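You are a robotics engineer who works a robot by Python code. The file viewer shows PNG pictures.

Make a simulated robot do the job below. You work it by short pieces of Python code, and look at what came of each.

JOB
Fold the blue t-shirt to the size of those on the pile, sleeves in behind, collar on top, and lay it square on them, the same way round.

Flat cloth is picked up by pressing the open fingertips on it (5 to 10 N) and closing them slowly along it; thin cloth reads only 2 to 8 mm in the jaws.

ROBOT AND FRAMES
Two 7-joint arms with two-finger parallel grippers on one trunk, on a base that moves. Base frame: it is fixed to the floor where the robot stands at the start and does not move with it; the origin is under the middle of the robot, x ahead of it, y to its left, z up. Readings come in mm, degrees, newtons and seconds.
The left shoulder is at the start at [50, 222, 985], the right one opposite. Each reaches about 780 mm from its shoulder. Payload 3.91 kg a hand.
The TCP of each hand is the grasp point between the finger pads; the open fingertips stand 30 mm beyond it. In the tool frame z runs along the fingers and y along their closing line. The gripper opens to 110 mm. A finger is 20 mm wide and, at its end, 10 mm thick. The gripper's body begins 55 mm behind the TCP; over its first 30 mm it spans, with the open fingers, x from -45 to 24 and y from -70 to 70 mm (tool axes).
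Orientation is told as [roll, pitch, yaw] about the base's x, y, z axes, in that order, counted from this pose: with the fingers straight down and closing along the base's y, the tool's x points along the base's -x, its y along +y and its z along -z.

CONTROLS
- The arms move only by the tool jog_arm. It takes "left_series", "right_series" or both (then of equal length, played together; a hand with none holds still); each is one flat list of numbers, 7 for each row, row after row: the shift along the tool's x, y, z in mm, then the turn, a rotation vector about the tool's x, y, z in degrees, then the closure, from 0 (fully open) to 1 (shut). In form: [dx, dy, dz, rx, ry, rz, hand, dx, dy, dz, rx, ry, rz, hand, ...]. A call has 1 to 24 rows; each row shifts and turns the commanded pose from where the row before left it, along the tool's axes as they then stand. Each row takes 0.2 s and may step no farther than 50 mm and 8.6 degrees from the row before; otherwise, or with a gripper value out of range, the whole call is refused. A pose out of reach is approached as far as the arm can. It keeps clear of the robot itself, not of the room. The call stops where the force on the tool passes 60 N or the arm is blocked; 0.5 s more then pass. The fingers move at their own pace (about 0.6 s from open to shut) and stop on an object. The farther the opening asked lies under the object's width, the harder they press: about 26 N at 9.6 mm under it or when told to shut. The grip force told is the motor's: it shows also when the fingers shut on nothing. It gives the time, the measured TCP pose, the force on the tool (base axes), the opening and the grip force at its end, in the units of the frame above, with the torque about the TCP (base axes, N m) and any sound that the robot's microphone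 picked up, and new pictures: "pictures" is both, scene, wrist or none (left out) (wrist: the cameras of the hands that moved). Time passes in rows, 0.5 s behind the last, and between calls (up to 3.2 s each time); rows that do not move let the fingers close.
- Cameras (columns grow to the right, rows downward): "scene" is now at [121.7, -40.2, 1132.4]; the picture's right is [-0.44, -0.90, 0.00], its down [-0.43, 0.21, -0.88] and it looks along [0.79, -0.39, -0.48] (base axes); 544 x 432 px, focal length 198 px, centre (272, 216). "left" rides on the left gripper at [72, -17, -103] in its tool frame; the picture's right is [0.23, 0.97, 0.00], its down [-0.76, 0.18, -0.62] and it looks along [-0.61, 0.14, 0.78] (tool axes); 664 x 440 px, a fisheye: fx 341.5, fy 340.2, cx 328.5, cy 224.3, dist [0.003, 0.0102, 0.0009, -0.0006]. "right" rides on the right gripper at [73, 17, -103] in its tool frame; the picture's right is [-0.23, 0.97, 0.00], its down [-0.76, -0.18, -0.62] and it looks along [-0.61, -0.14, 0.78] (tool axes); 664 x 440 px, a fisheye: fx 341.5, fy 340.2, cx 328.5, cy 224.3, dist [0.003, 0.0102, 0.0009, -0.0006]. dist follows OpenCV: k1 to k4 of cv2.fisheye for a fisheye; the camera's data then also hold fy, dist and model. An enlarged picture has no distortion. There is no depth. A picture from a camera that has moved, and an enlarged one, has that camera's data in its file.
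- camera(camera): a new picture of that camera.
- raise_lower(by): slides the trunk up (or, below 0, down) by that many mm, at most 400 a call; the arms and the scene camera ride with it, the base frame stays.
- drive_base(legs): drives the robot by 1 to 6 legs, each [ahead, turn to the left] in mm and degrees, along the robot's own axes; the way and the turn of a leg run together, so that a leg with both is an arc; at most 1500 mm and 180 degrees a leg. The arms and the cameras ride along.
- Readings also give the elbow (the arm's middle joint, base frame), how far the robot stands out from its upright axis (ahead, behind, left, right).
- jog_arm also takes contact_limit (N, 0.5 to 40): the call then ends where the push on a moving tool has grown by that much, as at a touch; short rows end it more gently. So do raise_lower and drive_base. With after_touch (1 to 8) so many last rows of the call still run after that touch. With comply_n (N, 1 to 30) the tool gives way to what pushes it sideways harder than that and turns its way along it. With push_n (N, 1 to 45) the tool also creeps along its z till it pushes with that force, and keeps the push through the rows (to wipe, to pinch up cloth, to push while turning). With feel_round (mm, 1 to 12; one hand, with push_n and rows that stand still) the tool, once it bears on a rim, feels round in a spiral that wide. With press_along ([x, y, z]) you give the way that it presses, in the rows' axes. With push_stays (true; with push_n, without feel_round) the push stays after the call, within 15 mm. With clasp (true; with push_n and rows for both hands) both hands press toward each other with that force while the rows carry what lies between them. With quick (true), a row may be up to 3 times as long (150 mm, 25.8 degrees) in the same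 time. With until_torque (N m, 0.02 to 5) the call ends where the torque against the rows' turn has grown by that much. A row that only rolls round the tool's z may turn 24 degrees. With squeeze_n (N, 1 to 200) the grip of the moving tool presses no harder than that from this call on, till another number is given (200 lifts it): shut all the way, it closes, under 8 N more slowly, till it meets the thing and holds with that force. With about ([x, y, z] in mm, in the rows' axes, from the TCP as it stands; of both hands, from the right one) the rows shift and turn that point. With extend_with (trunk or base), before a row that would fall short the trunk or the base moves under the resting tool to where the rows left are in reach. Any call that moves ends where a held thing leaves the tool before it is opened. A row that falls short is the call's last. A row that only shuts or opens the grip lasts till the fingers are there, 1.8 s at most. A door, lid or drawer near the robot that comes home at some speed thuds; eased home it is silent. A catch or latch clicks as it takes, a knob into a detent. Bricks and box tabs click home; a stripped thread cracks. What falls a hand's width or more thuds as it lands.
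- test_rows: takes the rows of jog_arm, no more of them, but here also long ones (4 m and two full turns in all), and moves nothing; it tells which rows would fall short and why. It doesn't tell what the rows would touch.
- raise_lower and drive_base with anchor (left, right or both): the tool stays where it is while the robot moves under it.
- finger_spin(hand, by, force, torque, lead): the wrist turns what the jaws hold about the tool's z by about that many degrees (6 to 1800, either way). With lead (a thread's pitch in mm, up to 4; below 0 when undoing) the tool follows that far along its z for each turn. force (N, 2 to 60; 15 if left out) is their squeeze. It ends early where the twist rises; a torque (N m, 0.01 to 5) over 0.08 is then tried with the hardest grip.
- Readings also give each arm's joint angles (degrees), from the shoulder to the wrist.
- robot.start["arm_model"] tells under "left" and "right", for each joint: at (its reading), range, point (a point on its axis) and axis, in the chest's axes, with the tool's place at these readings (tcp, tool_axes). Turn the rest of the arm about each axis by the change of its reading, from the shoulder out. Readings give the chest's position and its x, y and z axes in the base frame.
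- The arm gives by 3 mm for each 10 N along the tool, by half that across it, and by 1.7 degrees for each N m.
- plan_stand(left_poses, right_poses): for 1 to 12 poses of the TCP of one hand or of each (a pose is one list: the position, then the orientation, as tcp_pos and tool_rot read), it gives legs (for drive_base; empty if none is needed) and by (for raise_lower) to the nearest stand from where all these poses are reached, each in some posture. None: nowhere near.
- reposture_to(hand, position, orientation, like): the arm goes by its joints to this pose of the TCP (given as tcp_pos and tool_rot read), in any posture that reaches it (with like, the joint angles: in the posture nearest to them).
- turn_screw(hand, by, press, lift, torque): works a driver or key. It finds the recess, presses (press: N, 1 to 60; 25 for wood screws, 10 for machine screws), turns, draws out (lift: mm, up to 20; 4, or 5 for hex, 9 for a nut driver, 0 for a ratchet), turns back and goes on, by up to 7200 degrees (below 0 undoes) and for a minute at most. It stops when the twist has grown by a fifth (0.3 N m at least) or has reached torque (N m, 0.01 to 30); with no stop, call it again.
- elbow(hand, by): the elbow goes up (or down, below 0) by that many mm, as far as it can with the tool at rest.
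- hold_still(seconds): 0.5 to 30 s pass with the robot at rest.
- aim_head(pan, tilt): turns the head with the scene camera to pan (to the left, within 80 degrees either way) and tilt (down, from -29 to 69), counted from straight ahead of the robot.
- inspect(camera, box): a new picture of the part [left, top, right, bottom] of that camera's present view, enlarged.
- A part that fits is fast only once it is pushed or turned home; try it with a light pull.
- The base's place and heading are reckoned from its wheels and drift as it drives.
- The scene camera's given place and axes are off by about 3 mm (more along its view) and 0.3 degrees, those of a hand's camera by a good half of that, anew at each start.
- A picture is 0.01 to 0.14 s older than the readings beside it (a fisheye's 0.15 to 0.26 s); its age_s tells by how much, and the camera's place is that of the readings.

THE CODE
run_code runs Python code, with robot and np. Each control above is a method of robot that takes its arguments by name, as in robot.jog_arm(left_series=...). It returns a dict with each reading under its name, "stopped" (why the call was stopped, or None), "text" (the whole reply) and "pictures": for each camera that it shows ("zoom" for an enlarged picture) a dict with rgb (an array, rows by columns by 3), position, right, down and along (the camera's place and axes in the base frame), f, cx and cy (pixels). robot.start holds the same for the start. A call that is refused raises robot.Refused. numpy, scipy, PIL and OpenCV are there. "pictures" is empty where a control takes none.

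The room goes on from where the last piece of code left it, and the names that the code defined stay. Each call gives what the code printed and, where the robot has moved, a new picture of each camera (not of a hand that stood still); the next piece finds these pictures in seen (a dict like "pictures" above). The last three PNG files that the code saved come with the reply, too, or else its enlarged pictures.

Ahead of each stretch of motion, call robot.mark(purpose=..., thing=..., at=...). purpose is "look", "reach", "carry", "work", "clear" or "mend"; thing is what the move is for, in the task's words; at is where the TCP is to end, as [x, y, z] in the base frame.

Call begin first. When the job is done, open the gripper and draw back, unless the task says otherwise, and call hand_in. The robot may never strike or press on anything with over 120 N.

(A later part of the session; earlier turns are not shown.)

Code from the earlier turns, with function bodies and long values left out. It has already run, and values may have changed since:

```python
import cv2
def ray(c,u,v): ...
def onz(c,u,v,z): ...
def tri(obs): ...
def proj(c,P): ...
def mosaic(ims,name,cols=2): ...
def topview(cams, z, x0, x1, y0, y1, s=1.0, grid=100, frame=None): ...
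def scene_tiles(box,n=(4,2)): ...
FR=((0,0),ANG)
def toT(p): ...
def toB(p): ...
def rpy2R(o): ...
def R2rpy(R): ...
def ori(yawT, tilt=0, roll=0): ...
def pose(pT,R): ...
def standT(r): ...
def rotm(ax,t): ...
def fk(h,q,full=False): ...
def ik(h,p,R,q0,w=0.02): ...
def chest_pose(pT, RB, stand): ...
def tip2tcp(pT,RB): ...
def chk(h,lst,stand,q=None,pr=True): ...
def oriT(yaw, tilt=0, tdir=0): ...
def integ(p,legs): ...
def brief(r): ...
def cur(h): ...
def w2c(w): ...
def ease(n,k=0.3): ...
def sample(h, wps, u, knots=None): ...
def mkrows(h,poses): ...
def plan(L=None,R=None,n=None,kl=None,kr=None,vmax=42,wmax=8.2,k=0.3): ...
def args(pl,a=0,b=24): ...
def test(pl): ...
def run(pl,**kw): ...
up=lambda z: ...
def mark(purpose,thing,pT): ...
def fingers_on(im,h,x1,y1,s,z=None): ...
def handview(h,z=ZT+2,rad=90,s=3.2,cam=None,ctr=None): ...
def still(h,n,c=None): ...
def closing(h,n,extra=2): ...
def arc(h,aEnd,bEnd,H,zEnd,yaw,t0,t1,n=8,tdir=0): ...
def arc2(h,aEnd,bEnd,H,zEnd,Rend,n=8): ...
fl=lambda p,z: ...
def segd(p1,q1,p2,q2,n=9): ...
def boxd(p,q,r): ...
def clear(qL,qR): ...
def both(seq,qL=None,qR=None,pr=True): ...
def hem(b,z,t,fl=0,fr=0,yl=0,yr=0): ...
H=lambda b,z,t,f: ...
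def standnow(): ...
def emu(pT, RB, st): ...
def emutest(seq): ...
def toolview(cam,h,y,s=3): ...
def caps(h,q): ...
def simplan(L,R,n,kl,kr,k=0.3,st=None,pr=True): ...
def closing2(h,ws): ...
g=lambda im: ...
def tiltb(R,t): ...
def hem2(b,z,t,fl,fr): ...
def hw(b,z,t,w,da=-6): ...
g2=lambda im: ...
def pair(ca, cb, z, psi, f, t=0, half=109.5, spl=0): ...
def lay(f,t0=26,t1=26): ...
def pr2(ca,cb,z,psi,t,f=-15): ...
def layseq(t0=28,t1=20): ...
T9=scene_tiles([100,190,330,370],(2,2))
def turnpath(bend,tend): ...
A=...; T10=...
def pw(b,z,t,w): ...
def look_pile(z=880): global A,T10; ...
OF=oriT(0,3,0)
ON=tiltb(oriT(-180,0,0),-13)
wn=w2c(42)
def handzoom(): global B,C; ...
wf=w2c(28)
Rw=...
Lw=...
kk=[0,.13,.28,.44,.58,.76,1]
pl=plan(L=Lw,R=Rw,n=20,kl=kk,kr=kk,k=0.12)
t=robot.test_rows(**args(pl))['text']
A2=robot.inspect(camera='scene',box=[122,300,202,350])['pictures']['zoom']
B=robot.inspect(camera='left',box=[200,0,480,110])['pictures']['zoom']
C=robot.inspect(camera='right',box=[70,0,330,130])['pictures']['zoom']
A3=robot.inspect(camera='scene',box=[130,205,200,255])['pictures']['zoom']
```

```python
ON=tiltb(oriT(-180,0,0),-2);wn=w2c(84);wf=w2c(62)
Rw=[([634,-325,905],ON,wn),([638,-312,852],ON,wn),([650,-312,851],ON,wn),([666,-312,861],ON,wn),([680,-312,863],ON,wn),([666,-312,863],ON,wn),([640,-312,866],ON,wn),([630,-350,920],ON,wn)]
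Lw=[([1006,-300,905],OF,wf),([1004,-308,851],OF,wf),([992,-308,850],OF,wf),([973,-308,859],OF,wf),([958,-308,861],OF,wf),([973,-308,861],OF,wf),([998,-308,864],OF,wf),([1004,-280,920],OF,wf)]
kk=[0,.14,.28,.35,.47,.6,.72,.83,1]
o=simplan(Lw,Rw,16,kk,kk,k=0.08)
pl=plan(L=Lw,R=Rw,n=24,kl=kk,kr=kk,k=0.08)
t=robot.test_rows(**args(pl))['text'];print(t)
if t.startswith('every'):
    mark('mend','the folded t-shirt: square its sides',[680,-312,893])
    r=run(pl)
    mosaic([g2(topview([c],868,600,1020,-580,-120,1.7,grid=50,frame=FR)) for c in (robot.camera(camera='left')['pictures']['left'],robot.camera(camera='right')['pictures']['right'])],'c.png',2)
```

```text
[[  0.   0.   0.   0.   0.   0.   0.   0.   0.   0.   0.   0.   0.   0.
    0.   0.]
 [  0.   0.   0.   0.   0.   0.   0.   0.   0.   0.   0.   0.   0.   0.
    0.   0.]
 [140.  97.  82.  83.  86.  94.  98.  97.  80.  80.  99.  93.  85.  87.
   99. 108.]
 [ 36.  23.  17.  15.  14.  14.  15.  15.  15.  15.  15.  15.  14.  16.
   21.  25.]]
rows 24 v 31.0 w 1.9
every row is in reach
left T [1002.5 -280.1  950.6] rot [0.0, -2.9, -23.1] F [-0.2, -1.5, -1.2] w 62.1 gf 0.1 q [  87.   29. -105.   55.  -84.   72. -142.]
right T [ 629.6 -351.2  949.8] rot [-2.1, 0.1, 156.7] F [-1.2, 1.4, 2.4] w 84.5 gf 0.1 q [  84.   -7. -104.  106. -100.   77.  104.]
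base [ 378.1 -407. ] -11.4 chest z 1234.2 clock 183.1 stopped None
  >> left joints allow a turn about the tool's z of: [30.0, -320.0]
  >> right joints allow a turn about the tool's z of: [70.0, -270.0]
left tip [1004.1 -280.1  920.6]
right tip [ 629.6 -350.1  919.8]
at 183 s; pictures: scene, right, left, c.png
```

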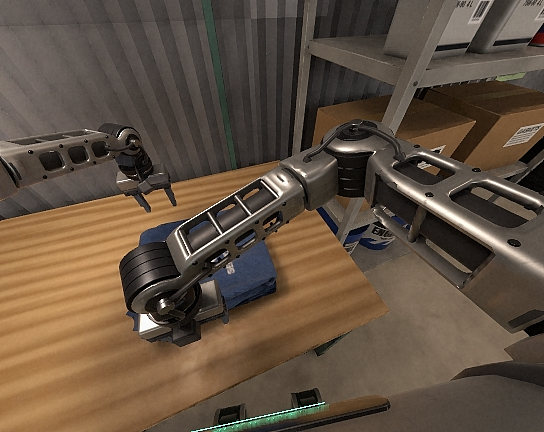

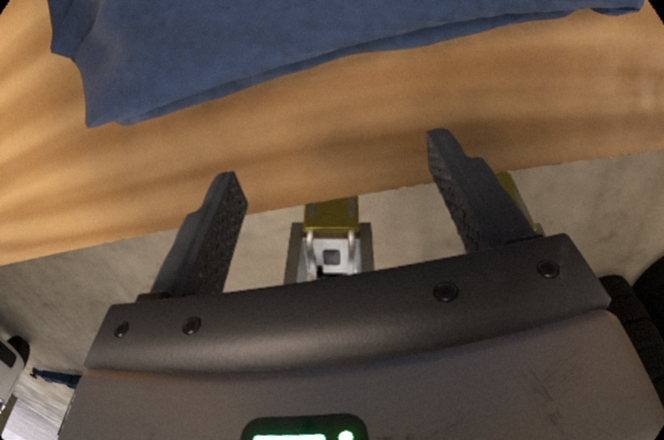

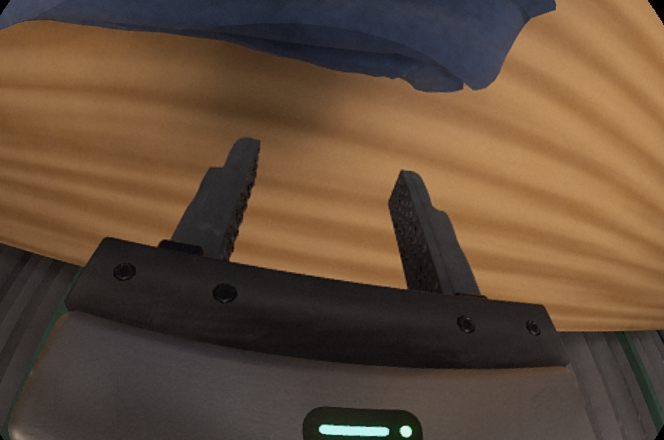

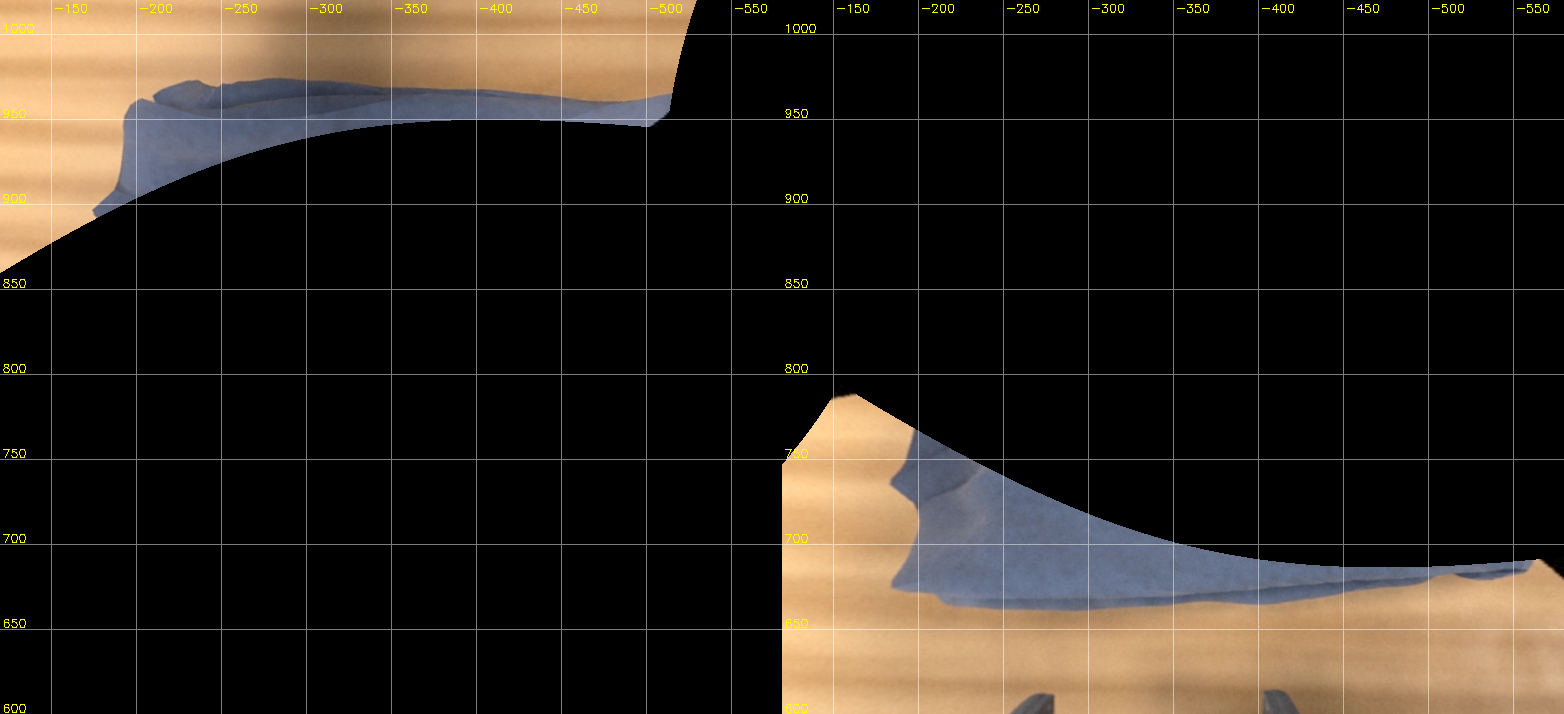

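```python
Rw=[([610,-480,1000],oriT(-165,0,0),0.1),([590,-700,1040],oriT(-135,0,0),0)]
Lw=[([950,-200,1000],oriT(0,3,0),0.2),([720,-30,1050],oriT(-10,0,0),0)]
o=simplan(Lw,Rw,12,None,None)
pl=plan(L=Lw,R=Rw,n=14)
t=robot.test_rows(**args(pl))['text'];print(t)
if t.startswith('every'):
    mark('clear','the folded t-shirt on the pile',[720,-30,1080])
    r=run(pl);look_pile(875)
    cl=robot.camera(camera='left')['pictures']['left'];cr=robot.camera(camera='right')['pictures']['right']
```

```text
[[  0.   0.   0.   0.   0.   0.   0.   0.   0.   0.   0.   0.]
 [  0.   0.   0.   0.   0.   0.   0.   9.  15.  15.  13.  11.]
 [120. 138. 159. 181. 205. 230. 259. 294. 333. 334. 334. 334.]
 [ 28.  32.  38.  46.  56.  66.  77.  86.  96. 102. 106. 107.]]
rows 14 v 39.6 w 4.7
right hand would fall short: row 11, 12, 14 (row 11: joint 4 at its end (1 is at the shoulder); short by 32.0 mm and 4.0 degrees; another posture of the arm reaches the last pose; with extend_with the robot looks for a place from which the rows are in reach)
at 183 s; pictures: scene
```

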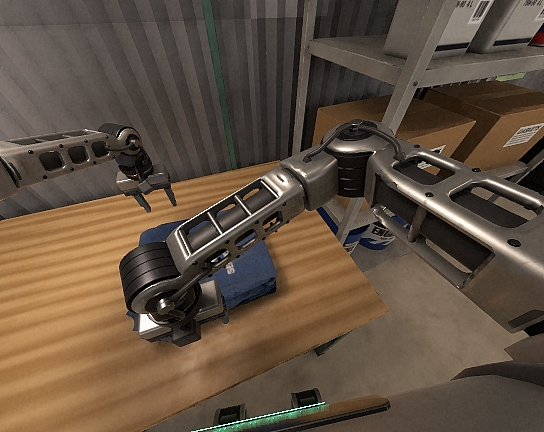

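```python
Rw=[([640,-490,995],oriT(-180,0,0),0.1),([660,-710,1030],oriT(-180,0,0),0)]
pl=plan(L=Lw,R=Rw,n=14)
t=robot.test_rows(**args(pl))['text'];print(t)
if t.startswith('every'):
    mark('clear','the folded t-shirt on the pile',[720,-30,1080])
    r=run(pl);look_pile(875)
    cl=robot.camera(camera='left')['pictures']['left'];cr=robot.camera(camera='right')['pictures']['right']
```

```text
rows 14 v 39.6 w 1.4
every row is in reach
left T [ 721.2  -29.5 1080.9] rot [0.0, -0.1, -33.5] F [0.1, -2.3, 0.1] w 109.9 gf 0.1 q [ 114.  106. -101.  125.  -89.  103. -159.]
right T [ 659.7 -709.4 1059.8] rot [0.2, 0.2, 156.8] F [0.0, 1.2, -1.6] w 108.3 gf 0.0 q [101.  66. -99. 129. -86.  88.  51.]
base [ 378.1 -407. ] -11.4 chest z 1234.8 clock 186.4 stopped None
  >> left joints allow a turn about the tool's z of: [10.0, -330.0]
  >> right joints allow a turn about the tool's z of: [120.0, -220.0]
left tip [ 721.3  -29.6 1050.9]
right tip [ 659.8 -709.5 1029.8]
at 186 s; pictures: scene, right, left, a.png, b.png
```

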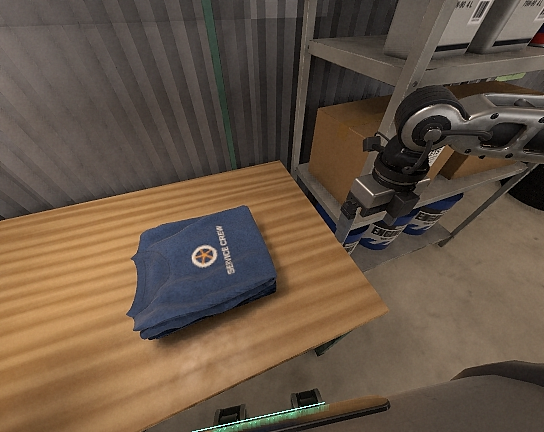

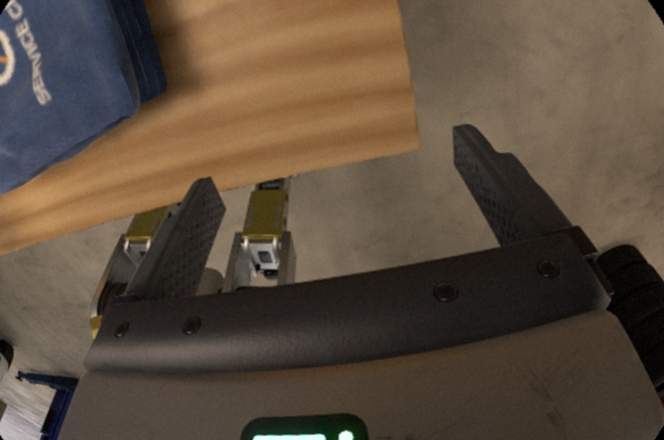

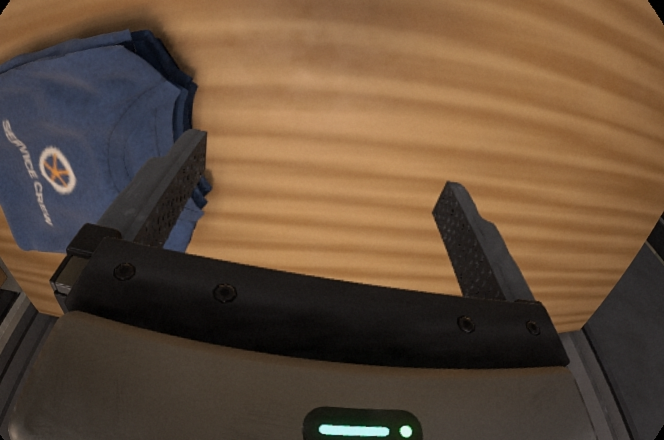

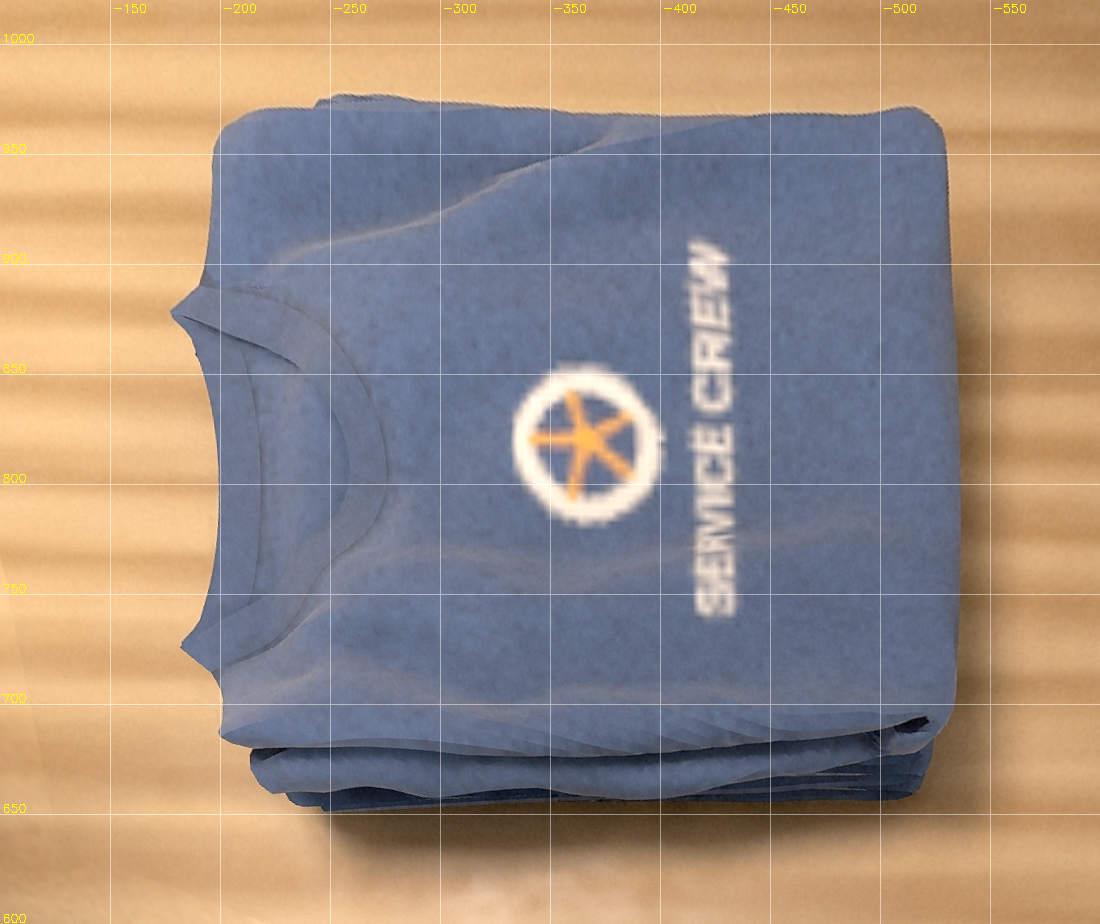

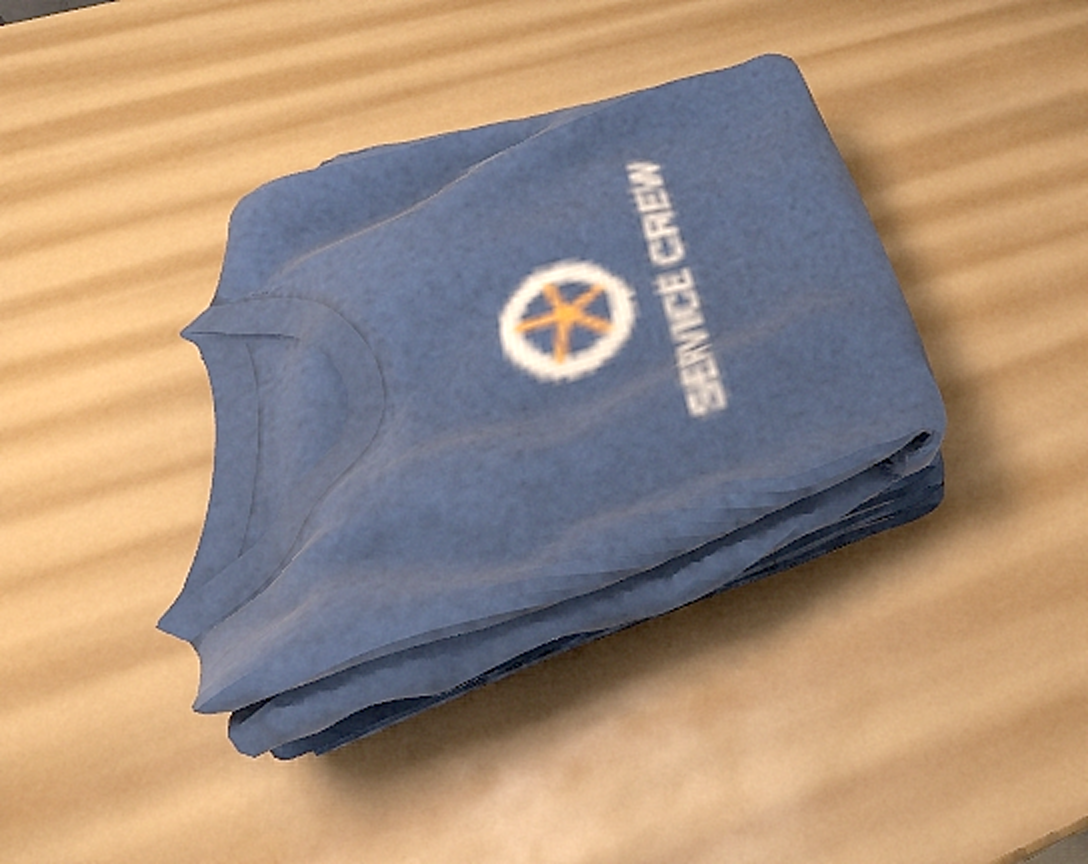

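```python
B=robot.inspect(camera='left',box=[40,10,230,170])['pictures']['zoom'];C=robot.inspect(camera='right',box=[0,0,200,200])['pictures']['zoom']
mosaic([g2(B['rgb']),g2(C['rgb'])],'b.png')
mosaic([g2(topview(T,805,640,760,-560,-180,2.6,grid=20,frame=FR)) for T in (T9,T10)],'a.png',1)
for n,o in dict(shoulder=[(A,195/2,710/2),(cl,121,45)],neck=[(A,158/2,627/2),(cl,187,88)],logo=[(A,566/2,319/2),(cl,57,170)],S=[(A,705/2,405/2),(cr,43,98)],foldnear=[(A,942/2,435/2),(cr,137,110)]).items():
    p,e=tri(o);print(n,toT(p).round(),e)
```

```text
shoulder [ 678. -213.  900.] [2.2, 2.2]
neck [ 738. -171.  854.] [1.6, 1.6]
logo [ 819. -366.  877.] [2.5, 2.5]
S [ 743. -424.  881.] [1.6, 1.6]
foldnear [ 687. -528.  878.] [1.0, 1.0]
at 186 s; pictures: b.png, a.png
```

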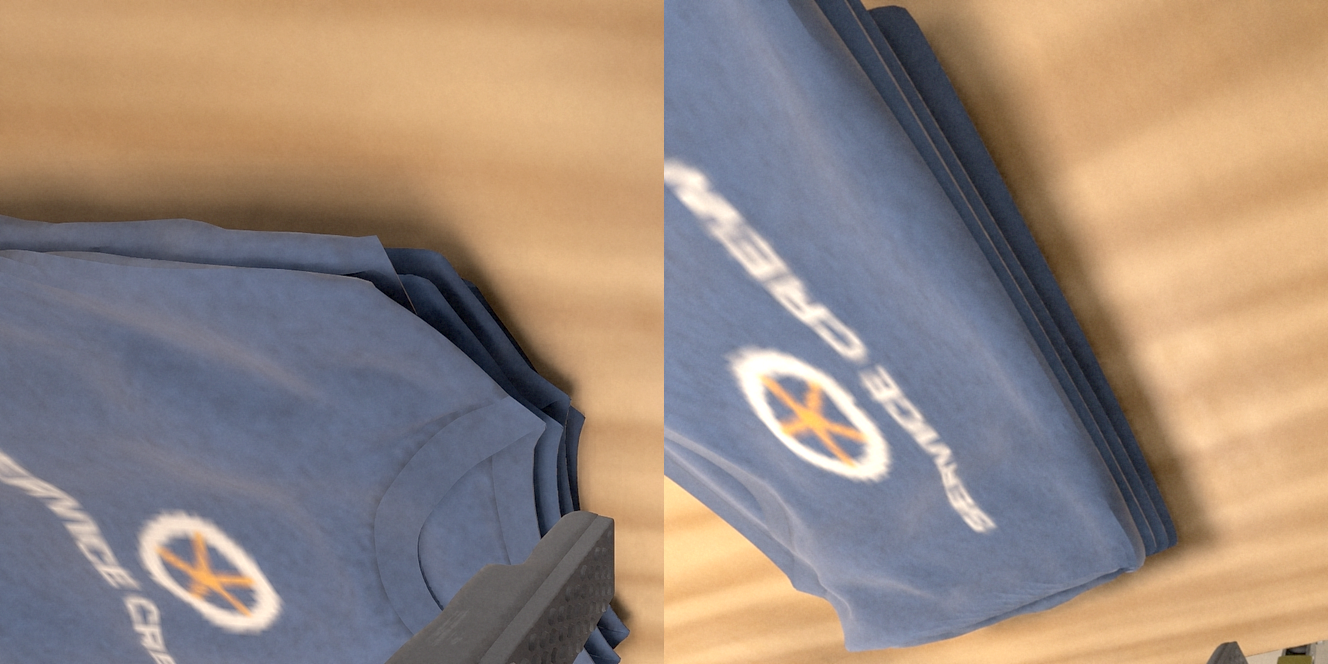

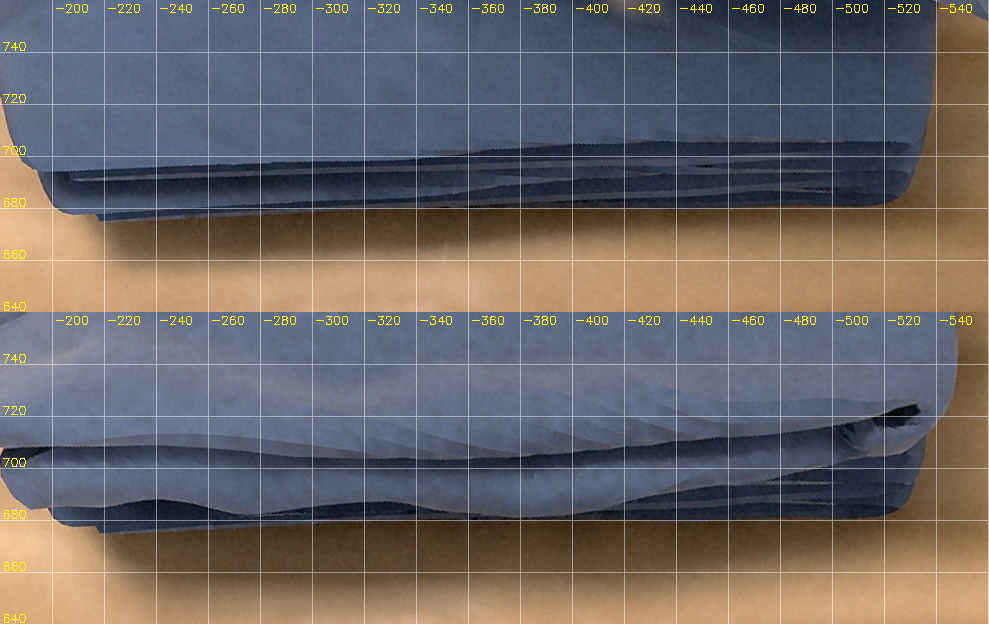

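Request:
hand_in()

```text
Handed in.
```

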